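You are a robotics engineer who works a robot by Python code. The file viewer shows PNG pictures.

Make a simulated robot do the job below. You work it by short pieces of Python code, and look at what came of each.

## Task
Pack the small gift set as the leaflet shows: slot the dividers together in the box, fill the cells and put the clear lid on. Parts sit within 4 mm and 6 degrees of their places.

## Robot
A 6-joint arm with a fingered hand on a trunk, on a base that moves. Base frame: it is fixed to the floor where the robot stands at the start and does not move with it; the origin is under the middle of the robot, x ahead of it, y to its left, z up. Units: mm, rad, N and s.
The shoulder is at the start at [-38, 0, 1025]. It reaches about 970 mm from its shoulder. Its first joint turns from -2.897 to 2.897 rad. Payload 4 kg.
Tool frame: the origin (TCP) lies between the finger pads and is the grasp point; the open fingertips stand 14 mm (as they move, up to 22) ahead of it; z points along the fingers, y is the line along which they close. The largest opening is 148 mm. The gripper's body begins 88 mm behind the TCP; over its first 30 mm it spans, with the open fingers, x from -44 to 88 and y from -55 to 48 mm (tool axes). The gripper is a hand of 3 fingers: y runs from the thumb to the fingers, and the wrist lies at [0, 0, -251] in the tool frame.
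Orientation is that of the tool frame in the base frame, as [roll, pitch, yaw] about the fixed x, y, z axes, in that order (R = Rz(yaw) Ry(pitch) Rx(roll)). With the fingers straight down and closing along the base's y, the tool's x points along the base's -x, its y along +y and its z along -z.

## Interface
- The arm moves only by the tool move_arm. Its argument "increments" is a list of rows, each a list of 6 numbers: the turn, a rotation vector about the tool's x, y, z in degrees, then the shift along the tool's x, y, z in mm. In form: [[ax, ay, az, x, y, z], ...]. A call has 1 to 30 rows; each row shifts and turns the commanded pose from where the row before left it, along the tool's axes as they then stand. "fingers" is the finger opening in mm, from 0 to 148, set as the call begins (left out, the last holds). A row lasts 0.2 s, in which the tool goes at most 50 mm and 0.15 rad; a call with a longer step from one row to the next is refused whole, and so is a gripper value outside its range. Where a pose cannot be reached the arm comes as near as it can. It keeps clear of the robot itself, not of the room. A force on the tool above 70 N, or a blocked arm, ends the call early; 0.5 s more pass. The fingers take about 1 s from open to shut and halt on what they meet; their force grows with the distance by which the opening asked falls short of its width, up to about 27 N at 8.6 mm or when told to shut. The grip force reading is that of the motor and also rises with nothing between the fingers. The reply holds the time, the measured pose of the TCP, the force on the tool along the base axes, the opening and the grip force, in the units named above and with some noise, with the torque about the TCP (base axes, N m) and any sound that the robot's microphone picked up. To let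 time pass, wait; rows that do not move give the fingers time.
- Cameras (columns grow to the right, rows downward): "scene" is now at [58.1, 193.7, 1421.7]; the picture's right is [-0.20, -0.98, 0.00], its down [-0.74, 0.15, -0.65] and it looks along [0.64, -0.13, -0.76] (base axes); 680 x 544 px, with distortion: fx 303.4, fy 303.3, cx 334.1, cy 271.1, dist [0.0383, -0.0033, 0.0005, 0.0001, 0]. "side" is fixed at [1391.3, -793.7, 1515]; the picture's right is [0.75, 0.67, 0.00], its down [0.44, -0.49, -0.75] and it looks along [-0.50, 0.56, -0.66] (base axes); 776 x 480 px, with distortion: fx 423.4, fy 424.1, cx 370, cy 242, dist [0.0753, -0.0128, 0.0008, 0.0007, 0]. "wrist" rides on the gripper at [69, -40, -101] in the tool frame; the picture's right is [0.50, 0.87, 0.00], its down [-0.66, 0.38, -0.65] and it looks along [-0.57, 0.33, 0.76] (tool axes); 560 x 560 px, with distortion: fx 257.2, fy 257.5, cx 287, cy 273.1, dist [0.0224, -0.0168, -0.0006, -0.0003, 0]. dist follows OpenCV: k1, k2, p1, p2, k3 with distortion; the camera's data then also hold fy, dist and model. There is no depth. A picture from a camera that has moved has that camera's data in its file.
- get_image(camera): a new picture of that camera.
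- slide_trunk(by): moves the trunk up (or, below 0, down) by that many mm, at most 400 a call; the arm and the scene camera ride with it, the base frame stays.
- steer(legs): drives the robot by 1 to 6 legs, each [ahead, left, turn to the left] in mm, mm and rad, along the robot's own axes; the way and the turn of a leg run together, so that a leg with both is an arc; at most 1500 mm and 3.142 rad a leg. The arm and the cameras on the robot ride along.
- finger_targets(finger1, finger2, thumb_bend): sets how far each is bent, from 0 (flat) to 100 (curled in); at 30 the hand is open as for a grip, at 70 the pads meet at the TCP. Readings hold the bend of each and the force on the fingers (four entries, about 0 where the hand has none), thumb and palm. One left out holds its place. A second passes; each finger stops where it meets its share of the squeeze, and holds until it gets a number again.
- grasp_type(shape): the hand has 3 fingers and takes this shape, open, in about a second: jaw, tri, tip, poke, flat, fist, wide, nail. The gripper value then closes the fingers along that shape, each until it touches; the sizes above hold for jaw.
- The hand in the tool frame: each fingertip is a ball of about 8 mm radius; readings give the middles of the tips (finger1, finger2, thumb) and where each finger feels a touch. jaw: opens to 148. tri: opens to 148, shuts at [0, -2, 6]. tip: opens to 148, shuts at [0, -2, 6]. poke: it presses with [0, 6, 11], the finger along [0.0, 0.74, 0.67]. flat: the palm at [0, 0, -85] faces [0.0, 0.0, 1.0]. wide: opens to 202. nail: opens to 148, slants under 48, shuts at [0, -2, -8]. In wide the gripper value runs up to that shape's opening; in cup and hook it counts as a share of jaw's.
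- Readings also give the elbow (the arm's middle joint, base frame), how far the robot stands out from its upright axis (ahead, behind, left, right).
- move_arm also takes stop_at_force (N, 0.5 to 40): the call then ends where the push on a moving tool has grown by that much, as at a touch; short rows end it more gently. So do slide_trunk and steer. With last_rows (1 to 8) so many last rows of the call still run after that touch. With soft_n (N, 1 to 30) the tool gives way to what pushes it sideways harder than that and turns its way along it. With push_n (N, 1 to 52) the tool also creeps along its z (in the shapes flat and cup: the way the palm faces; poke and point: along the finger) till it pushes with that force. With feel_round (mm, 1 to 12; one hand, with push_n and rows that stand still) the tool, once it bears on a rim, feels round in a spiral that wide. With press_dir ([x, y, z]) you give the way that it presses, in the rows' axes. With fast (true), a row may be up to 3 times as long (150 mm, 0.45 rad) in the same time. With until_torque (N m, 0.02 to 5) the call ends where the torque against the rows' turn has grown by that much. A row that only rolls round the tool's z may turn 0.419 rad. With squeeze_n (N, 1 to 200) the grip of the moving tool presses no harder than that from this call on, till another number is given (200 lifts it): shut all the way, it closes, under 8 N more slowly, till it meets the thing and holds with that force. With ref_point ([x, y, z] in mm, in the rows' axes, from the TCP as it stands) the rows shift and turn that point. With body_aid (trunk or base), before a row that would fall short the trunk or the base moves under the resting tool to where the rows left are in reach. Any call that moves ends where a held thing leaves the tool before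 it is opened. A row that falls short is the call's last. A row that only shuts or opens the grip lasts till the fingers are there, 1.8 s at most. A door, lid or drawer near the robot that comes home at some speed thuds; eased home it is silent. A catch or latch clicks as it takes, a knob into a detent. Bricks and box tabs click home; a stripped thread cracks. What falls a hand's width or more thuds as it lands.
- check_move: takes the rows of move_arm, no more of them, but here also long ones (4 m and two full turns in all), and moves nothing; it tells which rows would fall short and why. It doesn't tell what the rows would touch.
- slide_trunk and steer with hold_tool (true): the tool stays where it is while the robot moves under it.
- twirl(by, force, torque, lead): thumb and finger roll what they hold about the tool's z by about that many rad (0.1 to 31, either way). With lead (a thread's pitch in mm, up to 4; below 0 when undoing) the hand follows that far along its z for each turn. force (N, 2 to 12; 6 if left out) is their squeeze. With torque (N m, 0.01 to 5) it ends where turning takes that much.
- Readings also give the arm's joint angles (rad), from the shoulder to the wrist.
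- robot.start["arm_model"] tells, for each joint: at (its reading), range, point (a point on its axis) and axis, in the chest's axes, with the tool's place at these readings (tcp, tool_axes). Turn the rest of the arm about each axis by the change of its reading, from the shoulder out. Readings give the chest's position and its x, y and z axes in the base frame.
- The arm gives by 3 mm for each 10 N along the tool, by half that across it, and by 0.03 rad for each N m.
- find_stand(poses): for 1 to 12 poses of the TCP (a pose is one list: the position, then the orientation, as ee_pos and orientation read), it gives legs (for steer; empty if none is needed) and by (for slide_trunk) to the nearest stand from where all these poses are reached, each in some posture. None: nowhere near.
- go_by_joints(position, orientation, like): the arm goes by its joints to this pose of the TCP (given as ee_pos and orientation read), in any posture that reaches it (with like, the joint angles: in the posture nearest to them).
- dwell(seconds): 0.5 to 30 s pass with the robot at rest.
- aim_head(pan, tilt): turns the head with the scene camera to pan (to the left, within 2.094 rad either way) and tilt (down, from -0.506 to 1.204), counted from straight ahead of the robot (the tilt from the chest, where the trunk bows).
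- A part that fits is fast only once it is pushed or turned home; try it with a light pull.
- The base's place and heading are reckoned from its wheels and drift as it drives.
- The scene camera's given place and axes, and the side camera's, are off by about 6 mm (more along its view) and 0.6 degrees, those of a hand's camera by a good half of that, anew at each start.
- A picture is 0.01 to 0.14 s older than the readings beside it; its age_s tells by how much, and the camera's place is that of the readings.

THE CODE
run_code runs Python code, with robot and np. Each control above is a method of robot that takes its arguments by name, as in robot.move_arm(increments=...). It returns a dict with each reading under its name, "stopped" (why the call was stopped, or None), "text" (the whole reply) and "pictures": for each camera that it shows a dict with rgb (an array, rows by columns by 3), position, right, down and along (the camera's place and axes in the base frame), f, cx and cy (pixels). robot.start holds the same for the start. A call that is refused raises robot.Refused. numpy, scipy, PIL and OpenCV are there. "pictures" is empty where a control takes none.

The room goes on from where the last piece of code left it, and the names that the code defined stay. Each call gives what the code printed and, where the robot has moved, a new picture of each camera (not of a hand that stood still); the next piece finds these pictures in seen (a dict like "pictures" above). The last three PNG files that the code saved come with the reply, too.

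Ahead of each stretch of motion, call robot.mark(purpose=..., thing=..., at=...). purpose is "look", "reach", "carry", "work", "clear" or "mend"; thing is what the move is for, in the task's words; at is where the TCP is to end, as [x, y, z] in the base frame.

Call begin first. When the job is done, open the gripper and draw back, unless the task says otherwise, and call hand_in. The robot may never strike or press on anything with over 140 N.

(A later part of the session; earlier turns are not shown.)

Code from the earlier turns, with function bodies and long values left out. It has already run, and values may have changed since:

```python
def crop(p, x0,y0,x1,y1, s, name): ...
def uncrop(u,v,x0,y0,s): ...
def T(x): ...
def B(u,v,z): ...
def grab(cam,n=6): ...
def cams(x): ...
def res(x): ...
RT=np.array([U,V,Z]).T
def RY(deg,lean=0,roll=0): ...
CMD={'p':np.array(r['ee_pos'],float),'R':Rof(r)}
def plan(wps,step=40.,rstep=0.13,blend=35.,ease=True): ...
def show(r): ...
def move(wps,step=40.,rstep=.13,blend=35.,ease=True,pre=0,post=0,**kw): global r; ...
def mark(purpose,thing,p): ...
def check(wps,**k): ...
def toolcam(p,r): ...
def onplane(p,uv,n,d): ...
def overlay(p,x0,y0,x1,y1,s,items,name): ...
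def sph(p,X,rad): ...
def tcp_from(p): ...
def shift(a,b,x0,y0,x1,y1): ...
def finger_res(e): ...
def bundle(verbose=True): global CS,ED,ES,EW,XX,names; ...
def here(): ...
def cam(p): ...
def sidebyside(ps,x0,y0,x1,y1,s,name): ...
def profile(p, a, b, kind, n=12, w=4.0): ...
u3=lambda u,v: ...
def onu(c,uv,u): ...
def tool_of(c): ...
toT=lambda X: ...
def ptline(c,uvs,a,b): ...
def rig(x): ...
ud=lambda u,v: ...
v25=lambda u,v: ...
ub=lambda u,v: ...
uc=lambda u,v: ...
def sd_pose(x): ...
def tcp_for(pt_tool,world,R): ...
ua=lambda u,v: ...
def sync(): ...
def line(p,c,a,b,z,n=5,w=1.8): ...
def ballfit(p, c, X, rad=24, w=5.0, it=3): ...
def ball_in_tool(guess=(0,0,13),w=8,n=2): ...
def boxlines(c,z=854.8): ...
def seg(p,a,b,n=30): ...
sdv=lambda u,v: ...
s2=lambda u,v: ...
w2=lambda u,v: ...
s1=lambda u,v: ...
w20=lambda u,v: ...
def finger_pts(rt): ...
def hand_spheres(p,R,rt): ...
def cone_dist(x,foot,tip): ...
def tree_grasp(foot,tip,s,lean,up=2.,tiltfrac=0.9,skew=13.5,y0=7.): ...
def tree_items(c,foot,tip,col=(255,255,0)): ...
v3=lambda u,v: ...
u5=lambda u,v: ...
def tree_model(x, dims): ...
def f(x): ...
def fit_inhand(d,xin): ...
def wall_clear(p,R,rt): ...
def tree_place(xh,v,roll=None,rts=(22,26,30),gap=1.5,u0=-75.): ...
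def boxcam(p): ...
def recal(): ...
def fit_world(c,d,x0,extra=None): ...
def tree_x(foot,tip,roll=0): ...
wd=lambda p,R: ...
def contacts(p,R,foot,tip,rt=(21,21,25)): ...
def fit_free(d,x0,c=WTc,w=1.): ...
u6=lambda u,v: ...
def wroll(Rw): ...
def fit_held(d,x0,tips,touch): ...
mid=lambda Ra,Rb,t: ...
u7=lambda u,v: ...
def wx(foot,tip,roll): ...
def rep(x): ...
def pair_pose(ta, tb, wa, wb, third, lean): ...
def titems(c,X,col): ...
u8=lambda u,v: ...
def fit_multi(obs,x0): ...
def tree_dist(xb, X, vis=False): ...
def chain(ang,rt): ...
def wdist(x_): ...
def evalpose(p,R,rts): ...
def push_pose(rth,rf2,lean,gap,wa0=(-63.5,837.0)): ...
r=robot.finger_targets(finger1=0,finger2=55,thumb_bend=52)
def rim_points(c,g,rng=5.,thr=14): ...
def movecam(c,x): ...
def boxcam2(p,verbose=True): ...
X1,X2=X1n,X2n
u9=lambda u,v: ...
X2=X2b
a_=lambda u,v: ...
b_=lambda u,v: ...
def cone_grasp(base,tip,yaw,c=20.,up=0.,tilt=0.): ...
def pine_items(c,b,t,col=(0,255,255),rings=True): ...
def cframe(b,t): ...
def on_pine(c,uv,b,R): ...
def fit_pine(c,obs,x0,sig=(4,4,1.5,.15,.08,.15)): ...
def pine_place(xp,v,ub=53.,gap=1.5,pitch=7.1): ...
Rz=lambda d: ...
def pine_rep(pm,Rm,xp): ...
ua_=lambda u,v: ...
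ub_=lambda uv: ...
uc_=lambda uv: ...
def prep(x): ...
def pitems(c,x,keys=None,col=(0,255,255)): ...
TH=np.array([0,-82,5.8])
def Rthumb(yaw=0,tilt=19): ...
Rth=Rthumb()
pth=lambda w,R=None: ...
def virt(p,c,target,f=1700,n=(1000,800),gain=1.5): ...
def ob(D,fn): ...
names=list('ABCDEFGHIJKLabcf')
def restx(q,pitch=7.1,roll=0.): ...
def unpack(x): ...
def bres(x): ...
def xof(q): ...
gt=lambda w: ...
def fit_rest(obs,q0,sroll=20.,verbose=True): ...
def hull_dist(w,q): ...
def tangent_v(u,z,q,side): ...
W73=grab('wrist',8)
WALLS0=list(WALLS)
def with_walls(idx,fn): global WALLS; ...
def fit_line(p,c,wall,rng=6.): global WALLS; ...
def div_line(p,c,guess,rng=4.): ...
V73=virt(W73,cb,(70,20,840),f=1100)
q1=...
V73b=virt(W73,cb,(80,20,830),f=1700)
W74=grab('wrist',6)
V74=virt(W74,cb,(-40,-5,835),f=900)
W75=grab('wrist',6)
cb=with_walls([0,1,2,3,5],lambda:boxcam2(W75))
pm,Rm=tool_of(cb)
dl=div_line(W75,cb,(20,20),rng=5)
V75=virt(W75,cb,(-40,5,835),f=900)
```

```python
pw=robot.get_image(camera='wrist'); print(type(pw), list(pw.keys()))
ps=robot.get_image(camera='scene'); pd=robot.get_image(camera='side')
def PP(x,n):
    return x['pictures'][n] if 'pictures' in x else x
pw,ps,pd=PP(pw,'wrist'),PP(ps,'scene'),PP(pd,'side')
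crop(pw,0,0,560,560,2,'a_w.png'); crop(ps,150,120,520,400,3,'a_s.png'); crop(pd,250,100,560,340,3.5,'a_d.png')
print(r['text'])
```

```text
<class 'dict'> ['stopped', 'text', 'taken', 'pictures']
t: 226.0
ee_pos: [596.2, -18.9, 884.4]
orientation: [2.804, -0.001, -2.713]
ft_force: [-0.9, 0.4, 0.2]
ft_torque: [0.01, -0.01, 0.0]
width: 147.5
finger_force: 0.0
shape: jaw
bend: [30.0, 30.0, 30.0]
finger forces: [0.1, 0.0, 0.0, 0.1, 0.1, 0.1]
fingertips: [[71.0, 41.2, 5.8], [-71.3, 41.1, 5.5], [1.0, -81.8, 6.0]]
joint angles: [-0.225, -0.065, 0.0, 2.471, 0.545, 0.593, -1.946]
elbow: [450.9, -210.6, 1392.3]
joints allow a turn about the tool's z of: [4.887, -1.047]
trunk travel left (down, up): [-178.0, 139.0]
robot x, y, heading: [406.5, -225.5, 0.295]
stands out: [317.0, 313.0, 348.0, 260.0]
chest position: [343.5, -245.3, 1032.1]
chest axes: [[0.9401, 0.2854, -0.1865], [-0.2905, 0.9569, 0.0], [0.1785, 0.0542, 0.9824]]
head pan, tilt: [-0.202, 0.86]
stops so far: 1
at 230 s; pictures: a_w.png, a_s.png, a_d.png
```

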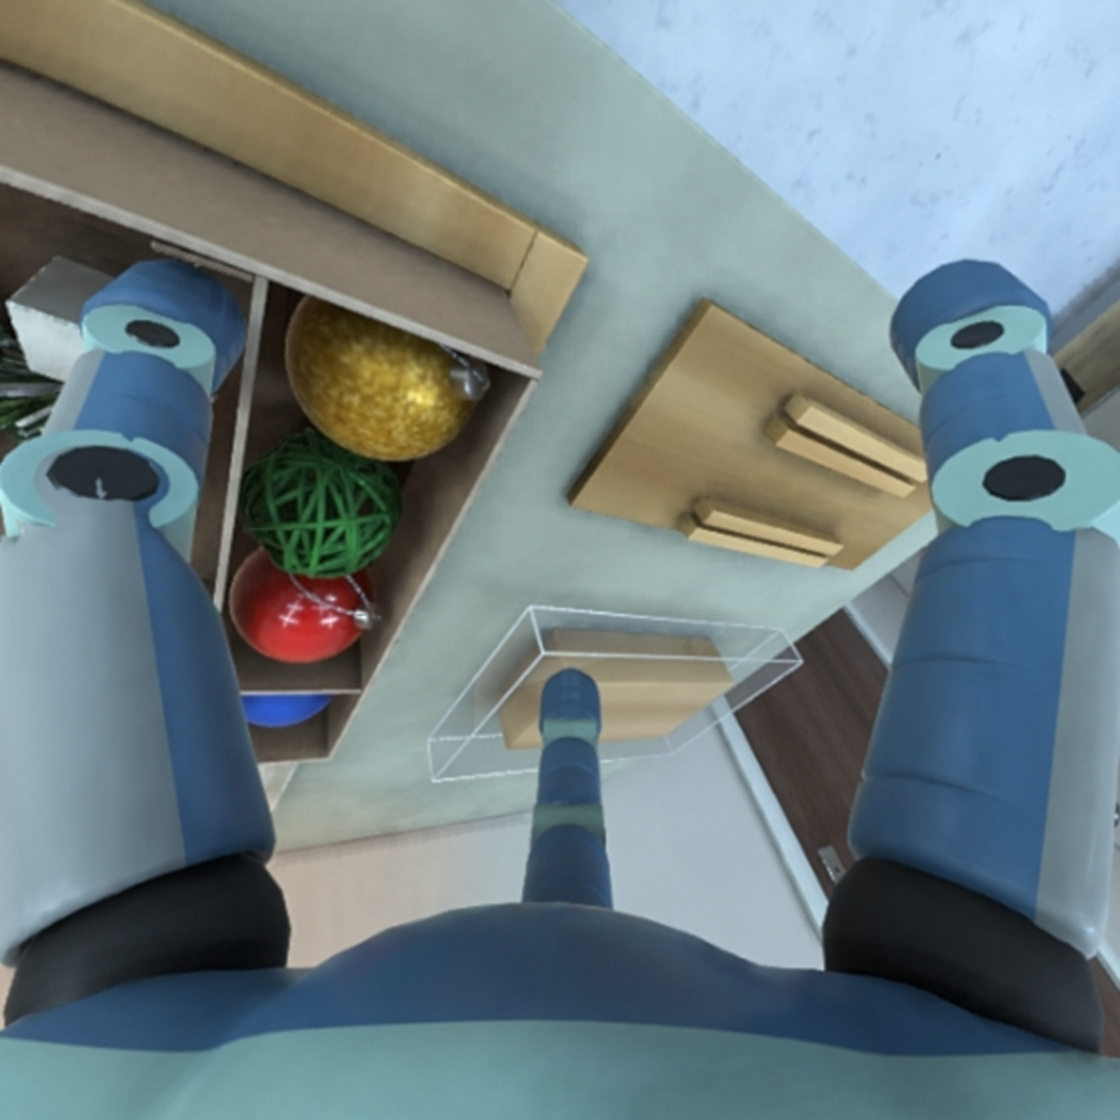

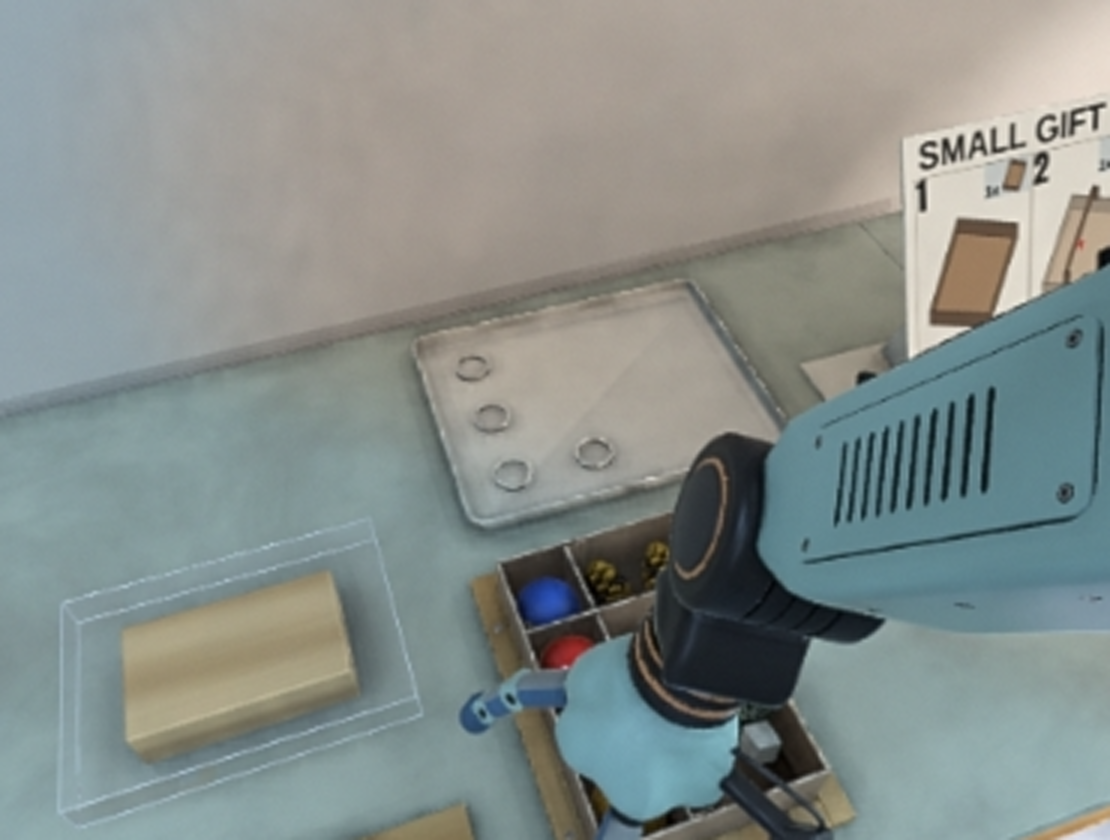

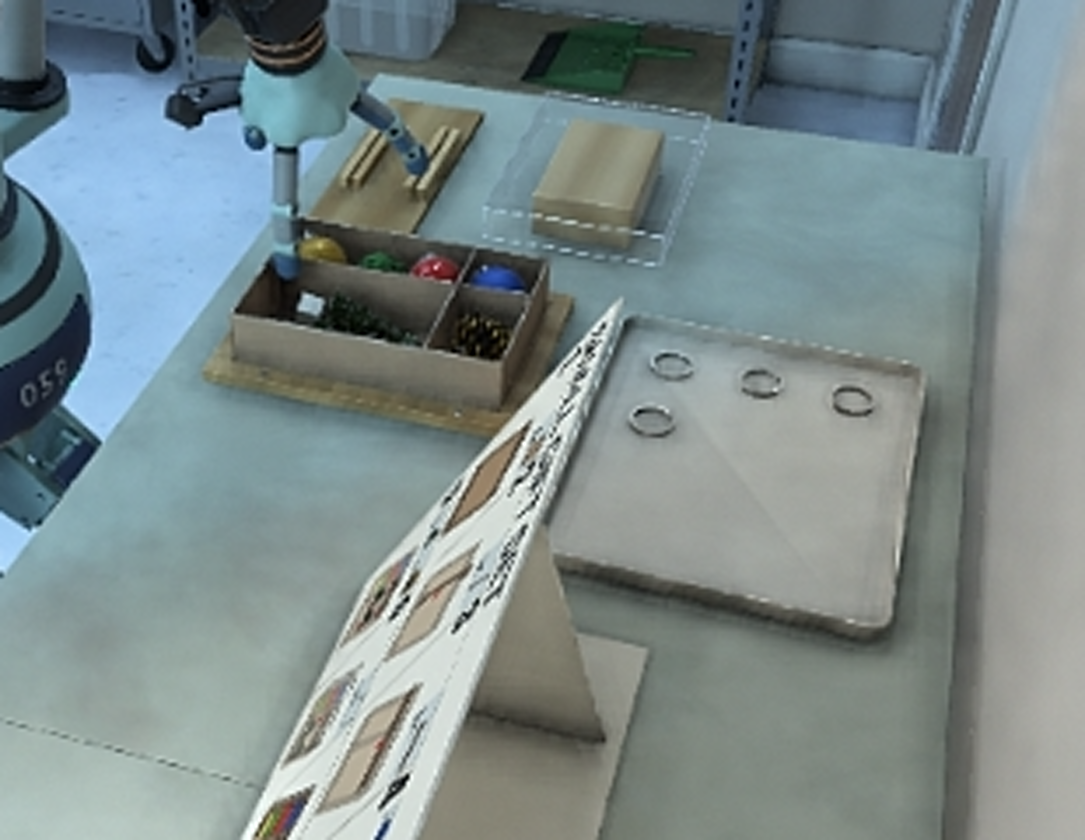

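```python
WALLS=list(WALLS0); WALLS[4]=((-103,18.5),(110,22.6),853.3)
pw=grab('wrist',6); cw=with_walls([0,1,2,3,5],lambda:boxcam2(pw))
print(div_line(pw,cw,(18.5,22.6),3.))
pm,Rm=tool_of(cw); print('thumb',T(pm+Rm@TH),'cmd',T(CMD['p']+CMD['R']@TH))
crop(pw,0,60,200,260,5,'a_w.png')
Wk=[k for k in globals() if k.startswith('W') and k[1:].isdigit()]; print(Wk[-12:])
```

```text
cam shift [ 1.93 -0.88 -0.21] rot [-0.2   0.12 -0.12] {0: (24, 0.03), 1: (2, 0.04), 2: (39, 0.01), 4: (11, -0.07)}
divider n 23 u -93.0 16.0 front 18.5 mid 20.5 slot 21.3 back 22.4 deg 1.05
[18.52 22.42]
thumb [-87.08   9.54 850.64] cmd [-88.06   8.71 850.39]
['W64', 'W65', 'W66', 'W67', 'W68', 'W69', 'W70', 'W71', 'W72', 'W73', 'W74', 'W75']
at 235 s; pictures: a_w.png
```

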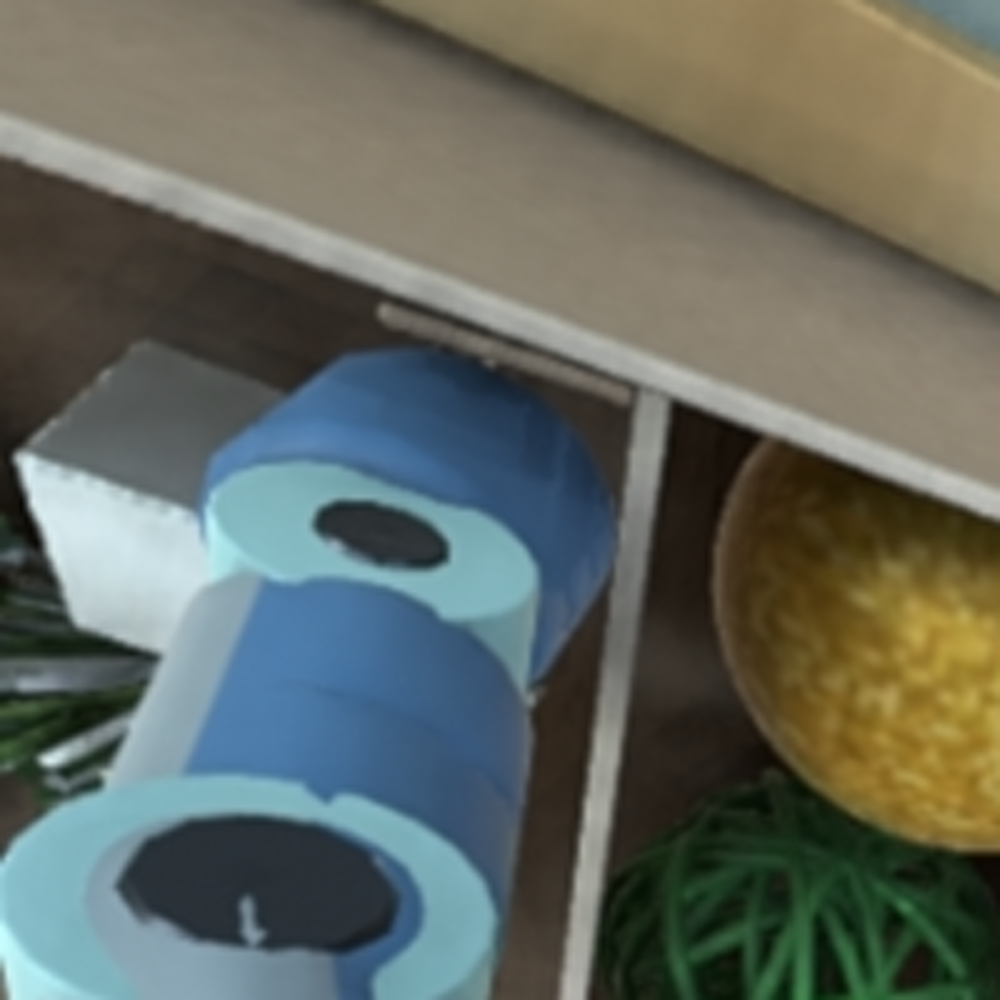

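```python
d={k:uncrop(np.array(v,float),0,60,5) if False else (np.array(v,float)+.5)/5-.5+np.array([0,60]) for k,v in dict(b=(17,457),e=(145,343),a=(80,622)).items()}
x,e=fit_world(cw,d,wx((-74,-11,830),(27,-5,808.7),12)); print(e); rep(x); rep(X1); rep(X2)
overlay(pw,0,60,200,260,5,titems(cw,x,(255,0,0)),'a_w.png')
print(T(cw['position']))
```

```text
0.30027651061134564
foot [-73.98 -11.55 829.45] tip [ 26.79  -1.11 808.72] mid [-23.6   -6.33 819.09] yaw 5.9 roll 13.4
foot [-74.06 -50.57 831.32] tip [ 26.85 -49.19 808.76] mid [-23.61 -49.88 820.04] yaw 0.8 roll 11.5
foot [-72.77  -4.37 830.21] tip [ 28.26  -3.9  808.12] mid [-22.25  -4.13 819.16] yaw 0.3 roll 10.0
[-151.9    19.84  963.63]
at 235 s; pictures: a_w.png
```

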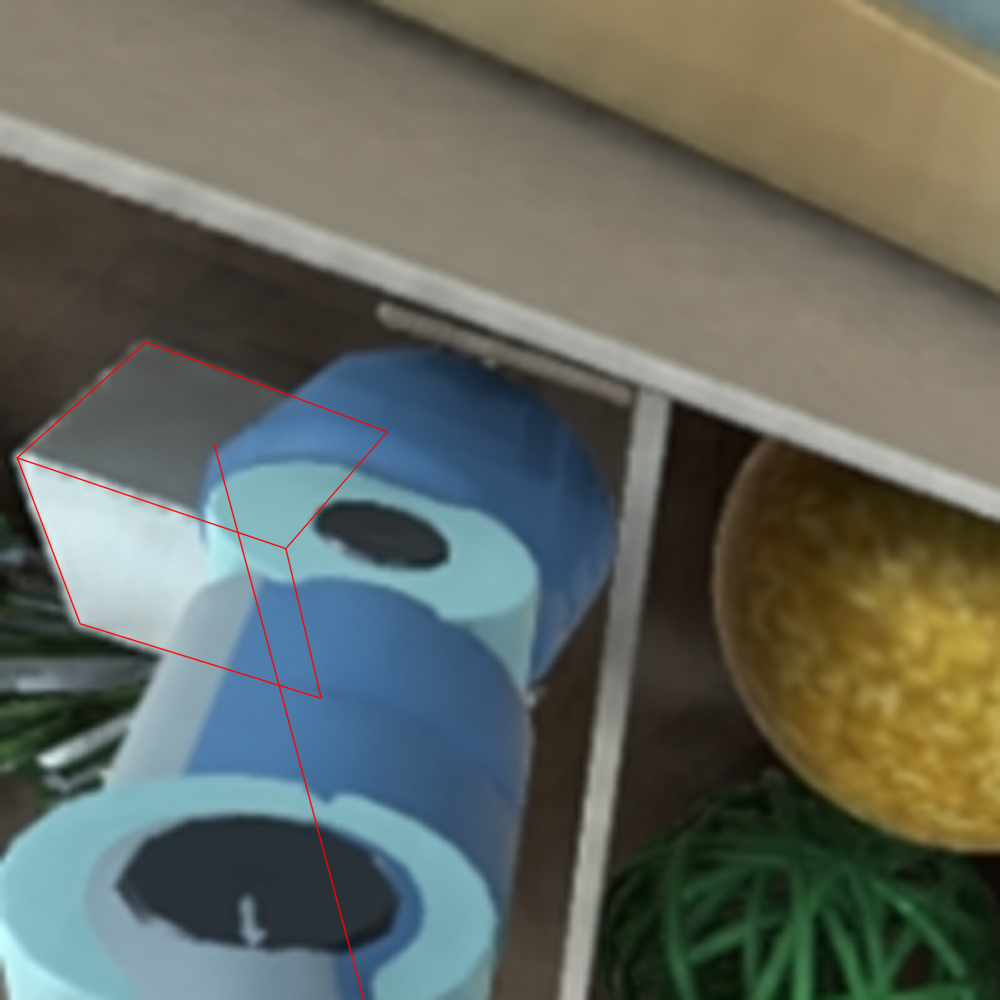

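```python
X2n=x.copy()
offT=CMD['p']+Rth@TH-(pm+Rm@TH); print(offT)
w1=(-87.1,11.2,850.7)
mark('mend','long divider',gt(w1))
move([(gt((-87.1,10.4,850.7)),Rth),(gt(w1),Rth)],step=1.0,ease=False,post=1)
w2=(-63,-33.5,853)
mark('mend','second tree',gt(w2))
move([(gt((-86,3,857)),Rth),(gt((-70,-25,858)),Rth),(gt(w2),Rth)],step=14,blend=8,post=1)
W76=grab('wrist',6); c76=with_walls([0,1,2,3,5],lambda:boxcam2(W76))
print(div_line(W76,c76,(20.,22.),3.))
pm,Rm=tool_of(c76); print('thumb',T(pm+Rm@TH),'cmd',T(CMD['p']+CMD['R']@TH))
overlay(W76,0,0,280,280,4,titems(c76,X2n,(255,0,0))+titems(c76,X1,(255,255,0)),'a_w.png')
```

```text
[-0.54 -1.17 -0.25]
t 235.3 tcp [-88.24  87.4  882.3 ] err [-0.16  1.39 -0.33] rot err [0.34, 0.06, -0.12] F [-0.26 -0.32  0.3 ] M [-0.02, 0.03, -0.02] w 147.5 grip 0.0 [0.0, 0.0, 0.0, 0.0, 0.1, 0.0] tips [[71.0, 41.2, 5.8], [-71.3, 41.1, 5.5], [1.0, -81.8, 6.0]] j [-0.23, -0.061, 0.0, 2.47, 0.548, 0.59, -1.944] stopped None
   > joints allow a turn about the tool's z of: [4.887, -1.047]
t 236.8 tcp [-63.92  41.89 887.4 ] err [0.06 0.58 2.47] rot err [0.4, 0.06, -0.12] F [ 1.15  0.35 -0.6 ] M [-0.01, 0.04, 0.01] w 147.5 grip 0.2 [0.0, 0.1, 0.0, 0.1, 0.1, 0.0] tips [[71.0, 41.2, 5.8], [-71.3, 41.1, 5.5], [1.0, -81.8, 6.0]] j [-0.072, -0.024, 0.0, 2.398, 0.534, 0.677, -2.072] stopped None
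   > joints allow a turn about the tool's z of: [5.061, -0.873]
cam shift [1.37 0.14 0.27] rot [-0.13  0.26 -0.09] {0: (33, 0.04), 1: (1, 0.16), 2: (27, -0.01), 4: (25, -0.04)}
divider n 39 u -93.0 100.0 front 19.9 mid 20.8 slot 21.1 back 21.6 deg 0.45
[19.92 21.61]
thumb [-63.29 -33.8  853.03] cmd [-63.98 -34.33 852.75]
at 237 s; pictures: scene, wrist, side, a_w.png
```

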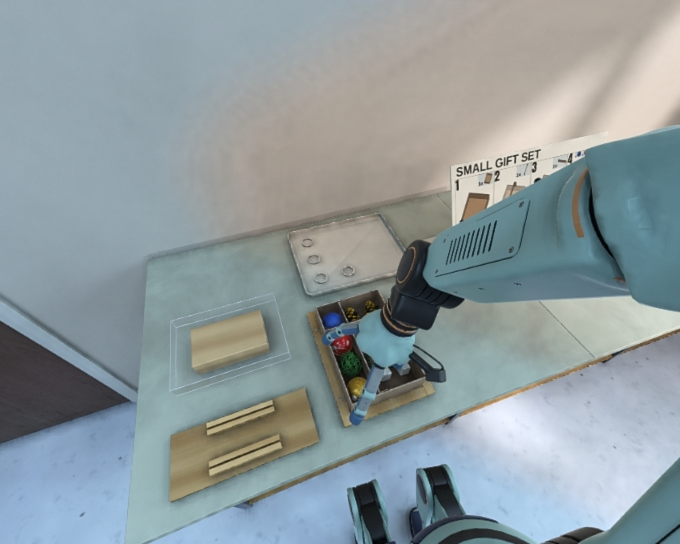

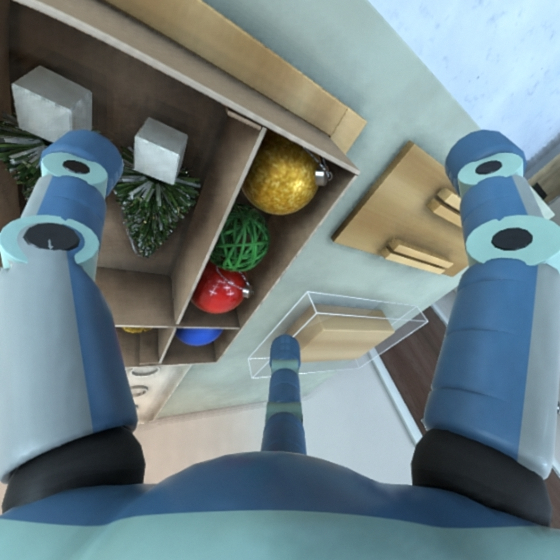

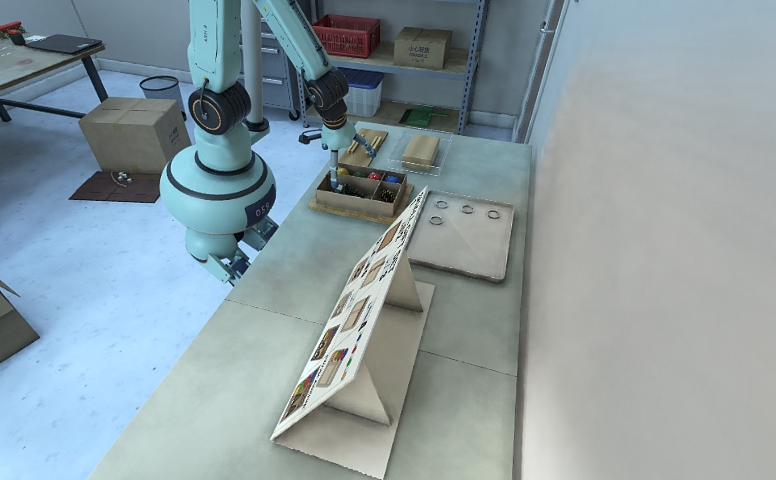

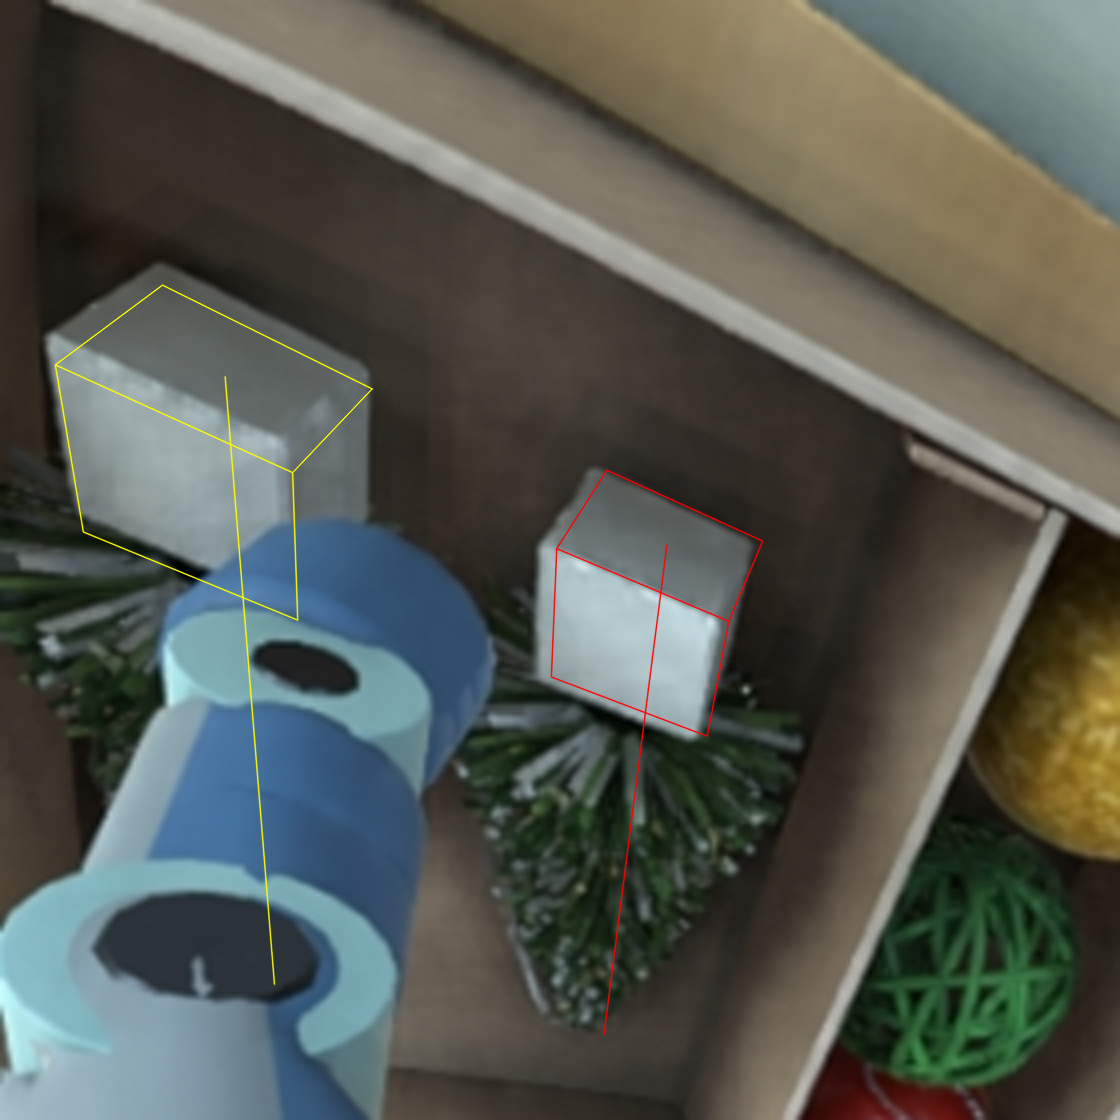

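```python
WALLS[4]=((-103,19.9),(110,21.6),853.3)
def gam(p,g=1.5): 
    q=dict(p); q['rgb']=np.clip(255*(p['rgb']/255.)**(1/g),0,255).astype(np.uint8); return q
crop(gam(W76,1.3),110,105,210,265,7,'a_w.png'); crop(gam(W76,1.3),0,55,110,165,9,'a_s.png')
```

```text
at 237 s; pictures: a_w.png, a_s.png
```

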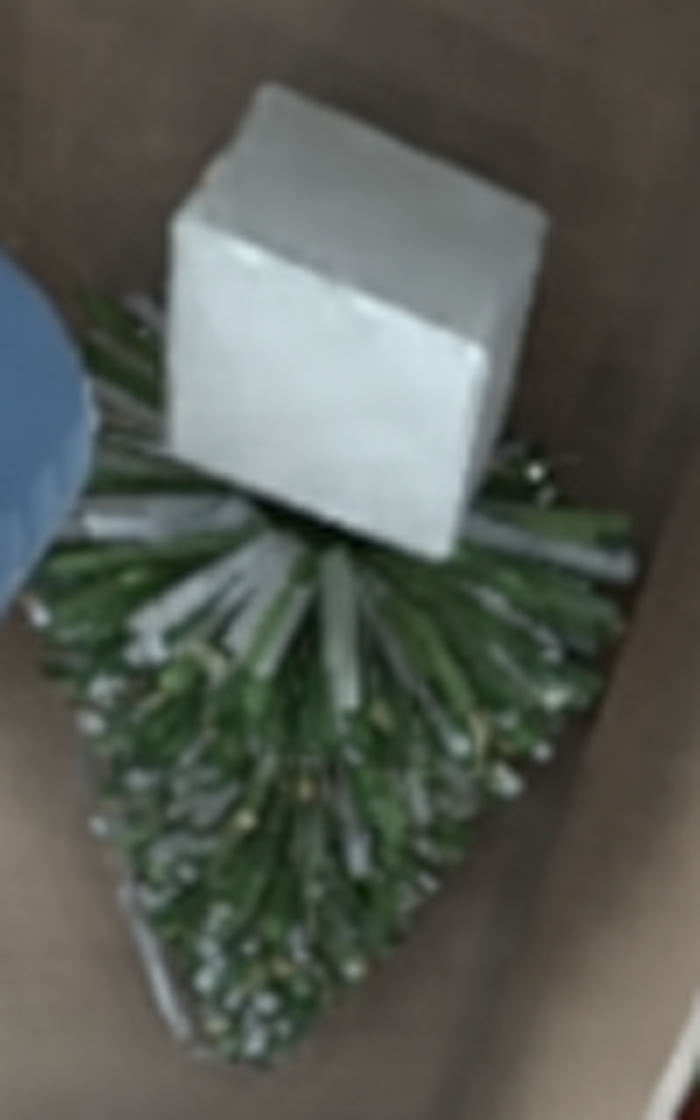

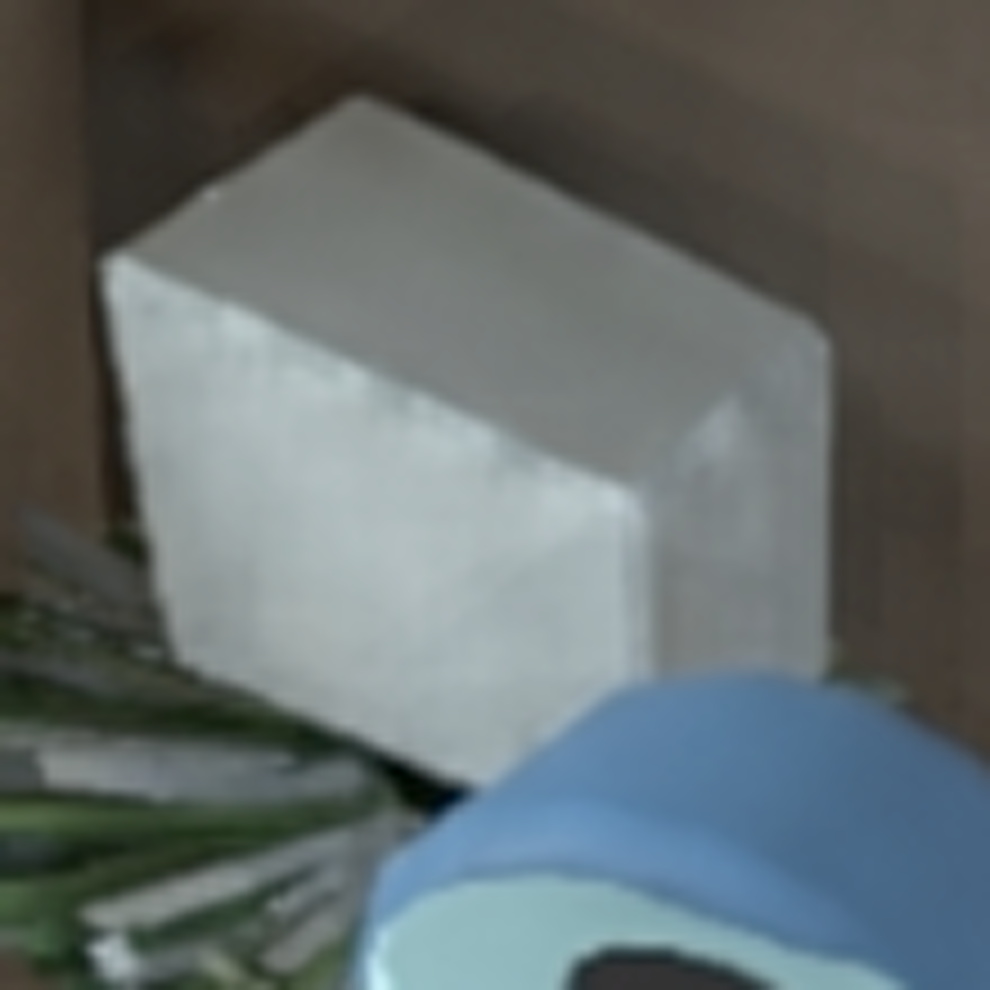

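```python
uc=lambda D,x0,y0,s:{k:np.array(uncrop(*v,x0,y0,s)) for k,v in D.items()}
d2=uc(dict(b=(172,213),c=(489,347),e=(268,80),f=(552,218),a=(167,452),d=(450,562),tip=(250,1068)),110,105,7)
X2n,e=fit_world(c76,d2,X2n); print(e); rep(X2n)
d1=uc(dict(b=(100,255),c=(642,493),e=(362,90),f=(834,330),a=(178,665)),0,55,9)
X1n,e=fit_world(c76,d1,X1); print(e); rep(X1n)
overlay(W76,0,0,280,280,4,titems(c76,X2n,(255,0,0))+titems(c76,X1n,(255,255,0)),'a_w.png')
def thclear(w):
    p=pth(w); S_=[(T(p+Rth@q),rad) for q,rad in chain(-90,82)]; S_[0]=(S_[0][0],8.3)
    return [round(min(tree_dist(x_,X_,vis=True)-rad for x_,rad in S_),1) for X_ in (X1n,X2n)]
for z in (846,842,838,834,830,828):
    print(z,[(v,thclear((-62.5,v,z))) for v in (-34,-33,-32,-31,-30)])
```

```text
1.1978066974512298
foot [-74.31 -12.82 831.17] tip [ 26.41  -4.48 809.25] mid [-23.95  -8.65 820.21] yaw 4.7 roll 13.3
1.0882382999982492
foot [-76.14 -51.1  830.9 ] tip [ 24.98 -46.96 809.67] mid [-25.58 -49.03 820.29] yaw 2.3 roll 13.1
846 [(-34, [np.float64(3.8), np.float64(6.8)]), (-33, [np.float64(4.3), np.float64(6.1)]), (-32, [np.float64(4.5), np.float64(5.4)]), (-31, [np.float64(4.7), np.float64(4.8)]), (-30, [np.float64(5.0), np.float64(4.2)])]
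842 [(-34, [np.float64(2.1), np.float64(4.6)]), (-33, [np.float64(3.0), np.float64(3.7)]), (-32, [np.float64(3.0), np.float64(2.9)]), (-31, [np.float64(3.2), np.float64(2.1)]), (-30, [np.float64(3.3), np.float64(1.3)])]
838 [(-34, [np.float64(1.1), np.float64(3.3)]), (-33, [np.float64(2.1), np.float64(2.3)]), (-32, [np.float64(2.1), np.float64(1.3)]), (-31, [np.float64(2.0), np.float64(0.4)]), (-30, [np.float64(2.1), np.float64(-0.6)])]
834 [(-34, [np.float64(-0.0), np.float64(3.2)]), (-33, [np.float64(1.0), np.float64(2.2)]), (-32, [np.float64(1.2), np.float64(1.2)]), (-31, [np.float64(1.2), np.float64(0.3)]), (-30, [np.float64(1.2), np.float64(-0.7)])]
830 [(-34, [np.float64(-0.9), np.float64(3.2)]), (-33, [np.float64(0.1), np.float64(2.2)]), (-32, [np.float64(0.4), np.float64(1.3)]), (-31, [np.float64(0.4), np.float64(0.3)]), (-30, [np.float64(0.3), np.float64(-0.7)])]
828 [(-34, [np.float64(-1.4), np.float64(3.4)]), (-33, [np.float64(-0.4), np.float64(2.5)]), (-32, [np.float64(-0.0), np.float64(1.5)]), (-31, [np.float64(-0.0), np.float64(0.5)]), (-30, [np.float64(-0.1), np.float64(-0.5)])]
at 237 s; pictures: a_w.png
```

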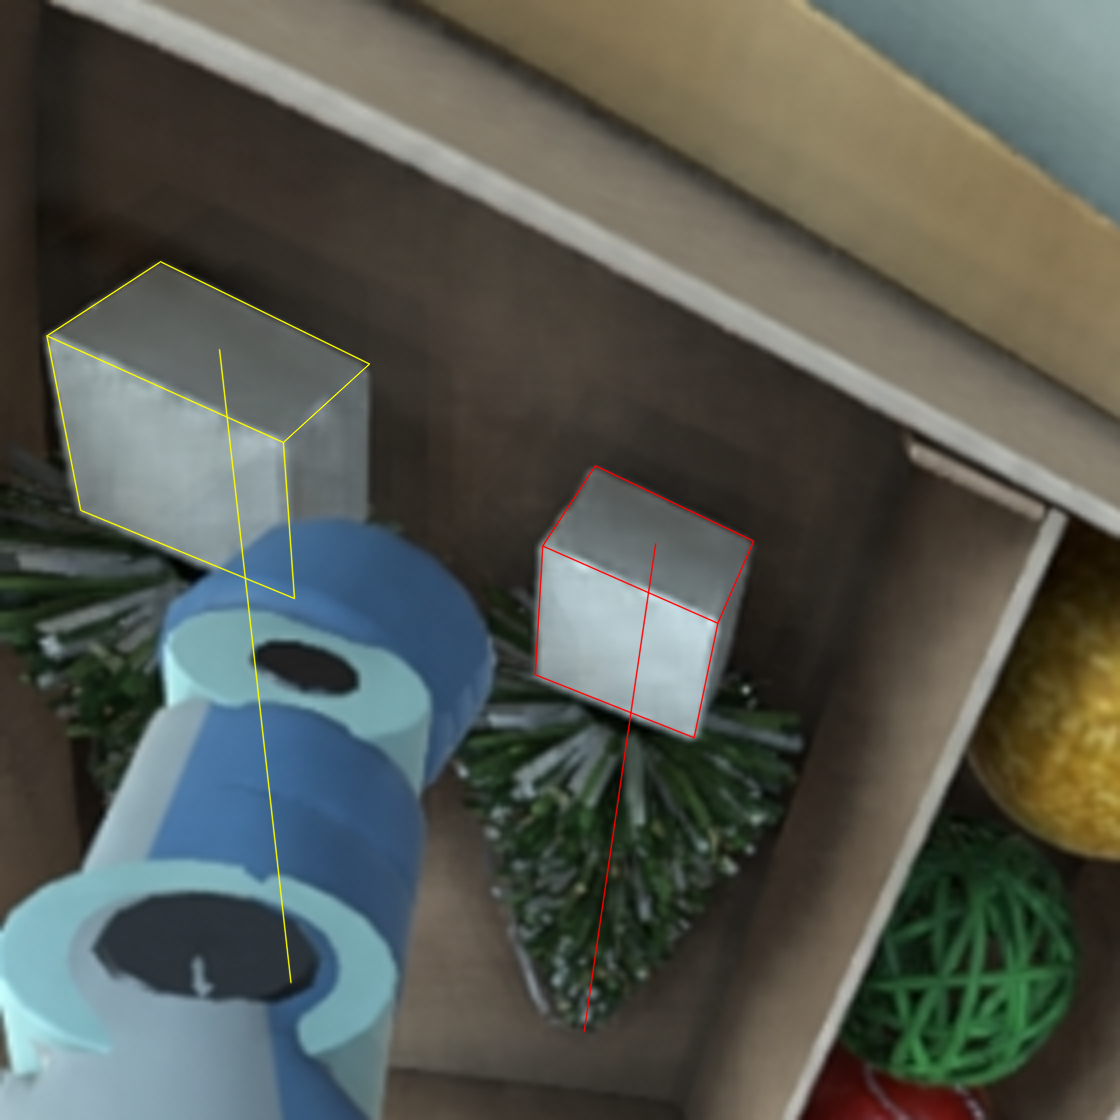

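```python
offT=CMD['p']+Rth@TH-(pm+Rm@TH); print(offT)
w3=(-64,-22.5,830.5)
mark('mend','second tree',gt(w3))
move([(gt((-64.5,-32.5,840)),Rth),(gt((-64.5,-31.3,832)),Rth),(gt((-64.3,-29.5,830.5)),Rth)],step=5,blend=2,stop_at_force=3)
if not r['stopped']: move([(gt(w3),Rth)],step=1.8,ease=False,post=1)
W77=grab('wrist',6); c77=with_walls([0,1,2,3,4,5],lambda:boxcam2(W77))
pm,Rm=tool_of(c77); print('thumb',T(pm+Rm@TH),'cmd',T(CMD['p']+CMD['R']@TH))
overlay(W77,0,0,280,280,4,titems(c77,X2n,(255,0,0))+titems(c77,X1n,(255,255,0)),'a_w.png')
```

```text
[-0.4  -0.77 -0.29]
t 238.4 tcp [-65.07  45.61 864.9 ] err [-0.08 -0.01  2.51] rot err [0.34, 0.06, -0.12] F [-0.45  0.21  0.7 ] M [0.0, -0.02, 0.02] w 147.5 grip 0.0 [0.0, 0.0, 0.0, 0.0, 0.1, 0.1] tips [[71.0, 41.2, 5.8], [-71.3, 41.1, 5.5], [1.0, -81.8, 6.0]] j [-0.086, 0.035, 0.0, 2.419, 0.588, 0.604, -2.128] stopped None
   > joints allow a turn about the tool's z of: [5.061, -0.873]
t 239.5 tcp [-63.92  54.1  864.7 ] err [0.77 1.49 2.31] rot err [0.34, 0.06, -0.12] F [-0.57 -0.29 -1.1 ] M [-0.02, -0.01, -0.02] w 147.5 grip 0.1 [0.0, 0.1, 0.0, 0.1, 0.0, 0.0] tips [[71.0, 41.2, 5.8], [-71.3, 41.1, 5.5], [1.0, -81.8, 6.0]] j [-0.112, 0.031, 0.0, 2.419, 0.586, 0.597, -2.1] stopped None
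   > joints allow a turn about the tool's z of: [5.061, -0.873]
cam shift [ 1.69  1.53 -1.58] rot [-0.92 -0.19 -0.35] {0: (28, -0.1), 1: (2, -0.44), 2: (24, 0.32), 4: (39, -0.2), 5: (20, -0.38)}
thumb [-63.23 -20.23 830.48] cmd [-64.69 -23.03 830.21]
at 240 s; pictures: scene, wrist, side, a_w.png
```

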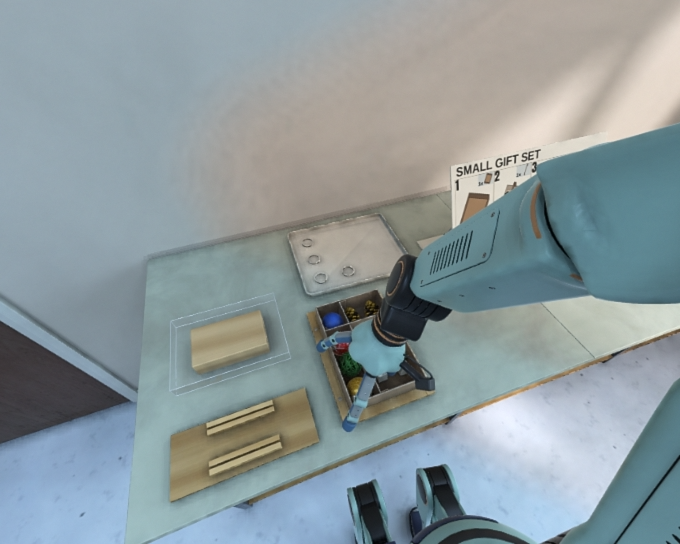

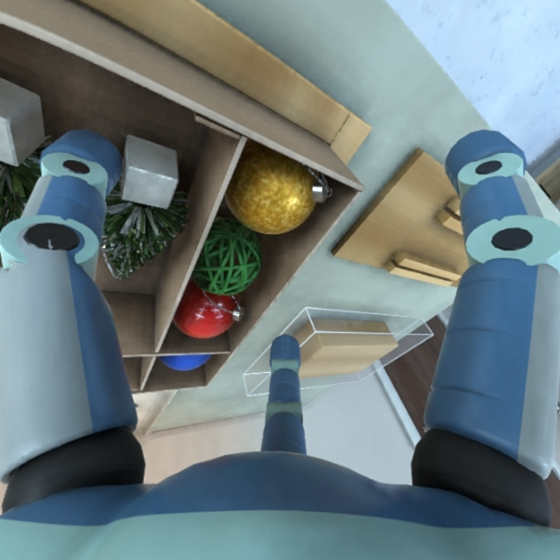

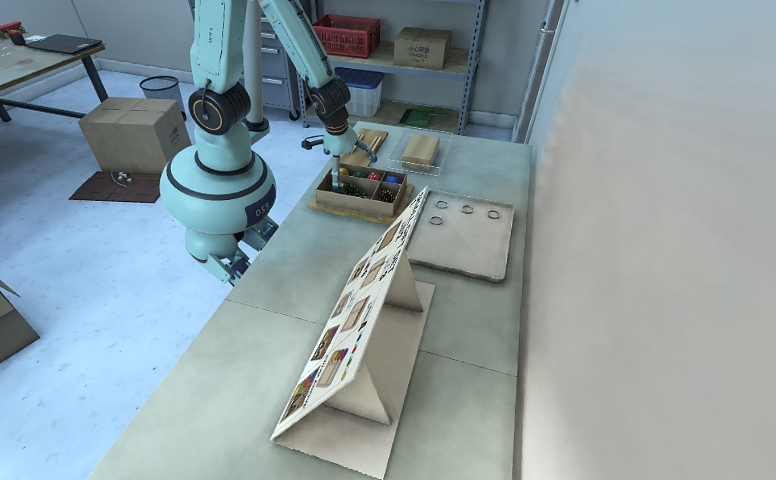

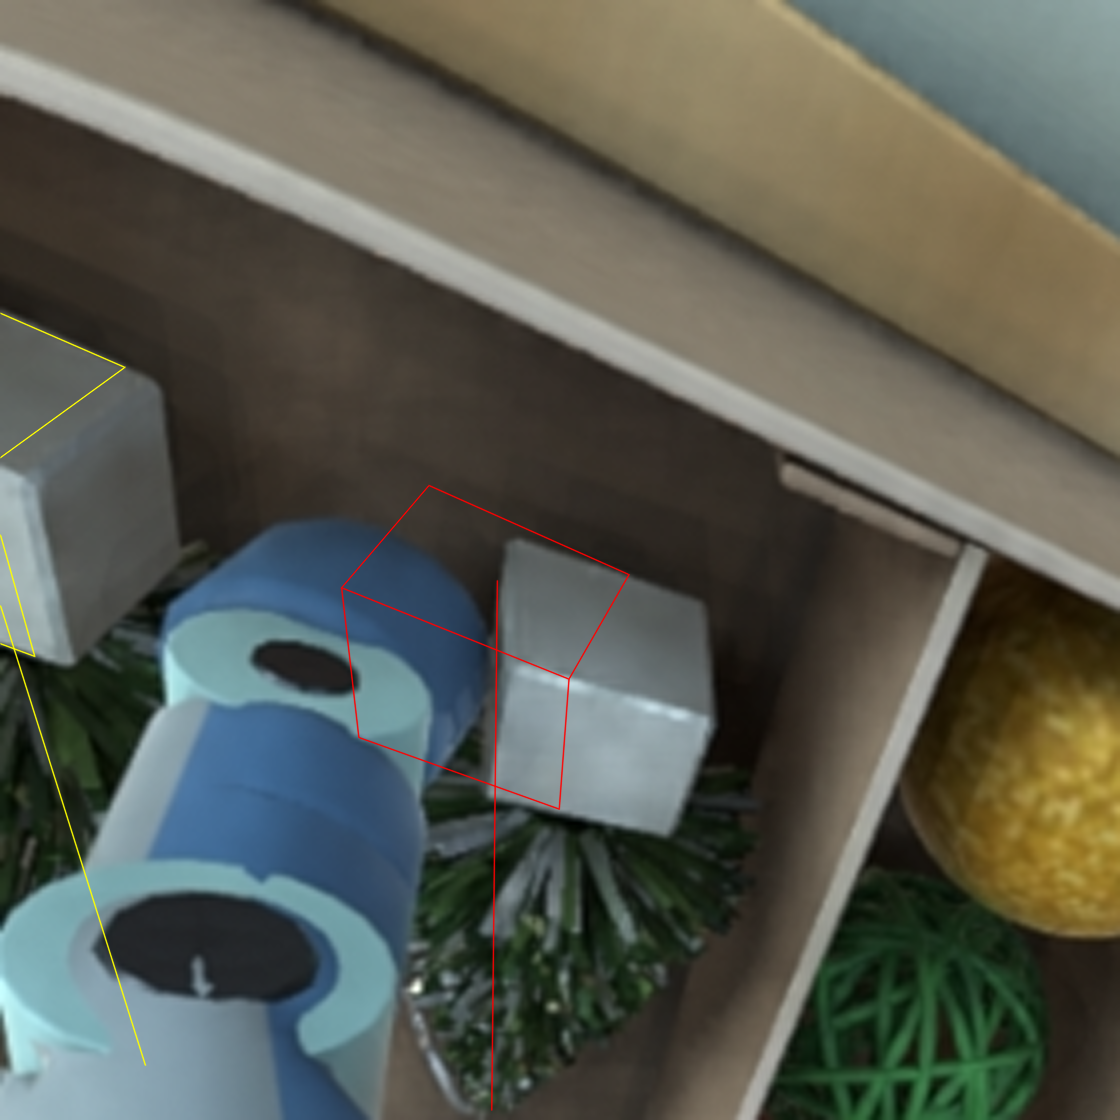

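```python
c77=with_walls([0,1,2,3],lambda:boxcam2(W77))
print(div_line(W77,c77,(20.,22.),4.))
pm,Rm=tool_of(c77); print('thumb',T(pm+Rm@TH),'cmd',T(CMD['p']+CMD['R']@TH))
d2=uc(dict(b=(500,668),c=(714,720),e=(508,538),f=(706,601),a=(486,794),d=(669,836),tip=(490,1110)),0,0,4)
X2m,e=fit_world(c77,d2,wx((-74,-3,830),(27,-4,808.7),-10)); print(e); rep(X2m)
overlay(W77,0,40,280,320,4,titems(c77,X2m,(255,0,0))+titems(c77,X1n,(255,255,0))+boxlines(c77) if False else titems(c77,X2m,(255,0,0))+titems(c77,X1n,(255,255,0)),'a_w.png')
```

```text
cam shift [ 2.08 -1.97 -0.47] rot [-0.1   0.29 -0.1 ] {0: (29, 0.06), 1: (1, 0.02), 2: (24, -0.02)}
divider n 39 u -93.0 100.0 front 18.2 mid 19.1 slot 19.5 back 20.0 deg 0.5
[18.18 20.05]
thumb [-63.72 -21.83 830.9 ] cmd [-64.69 -23.03 830.21]
1.0161872777555516
foot [-73.88  -4.63 832.08] tip [ 26.78  -5.35 808.4 ] mid [-23.55  -4.99 820.24] yaw -0.4 roll -4.5
at 240 s; pictures: a_w.png
```

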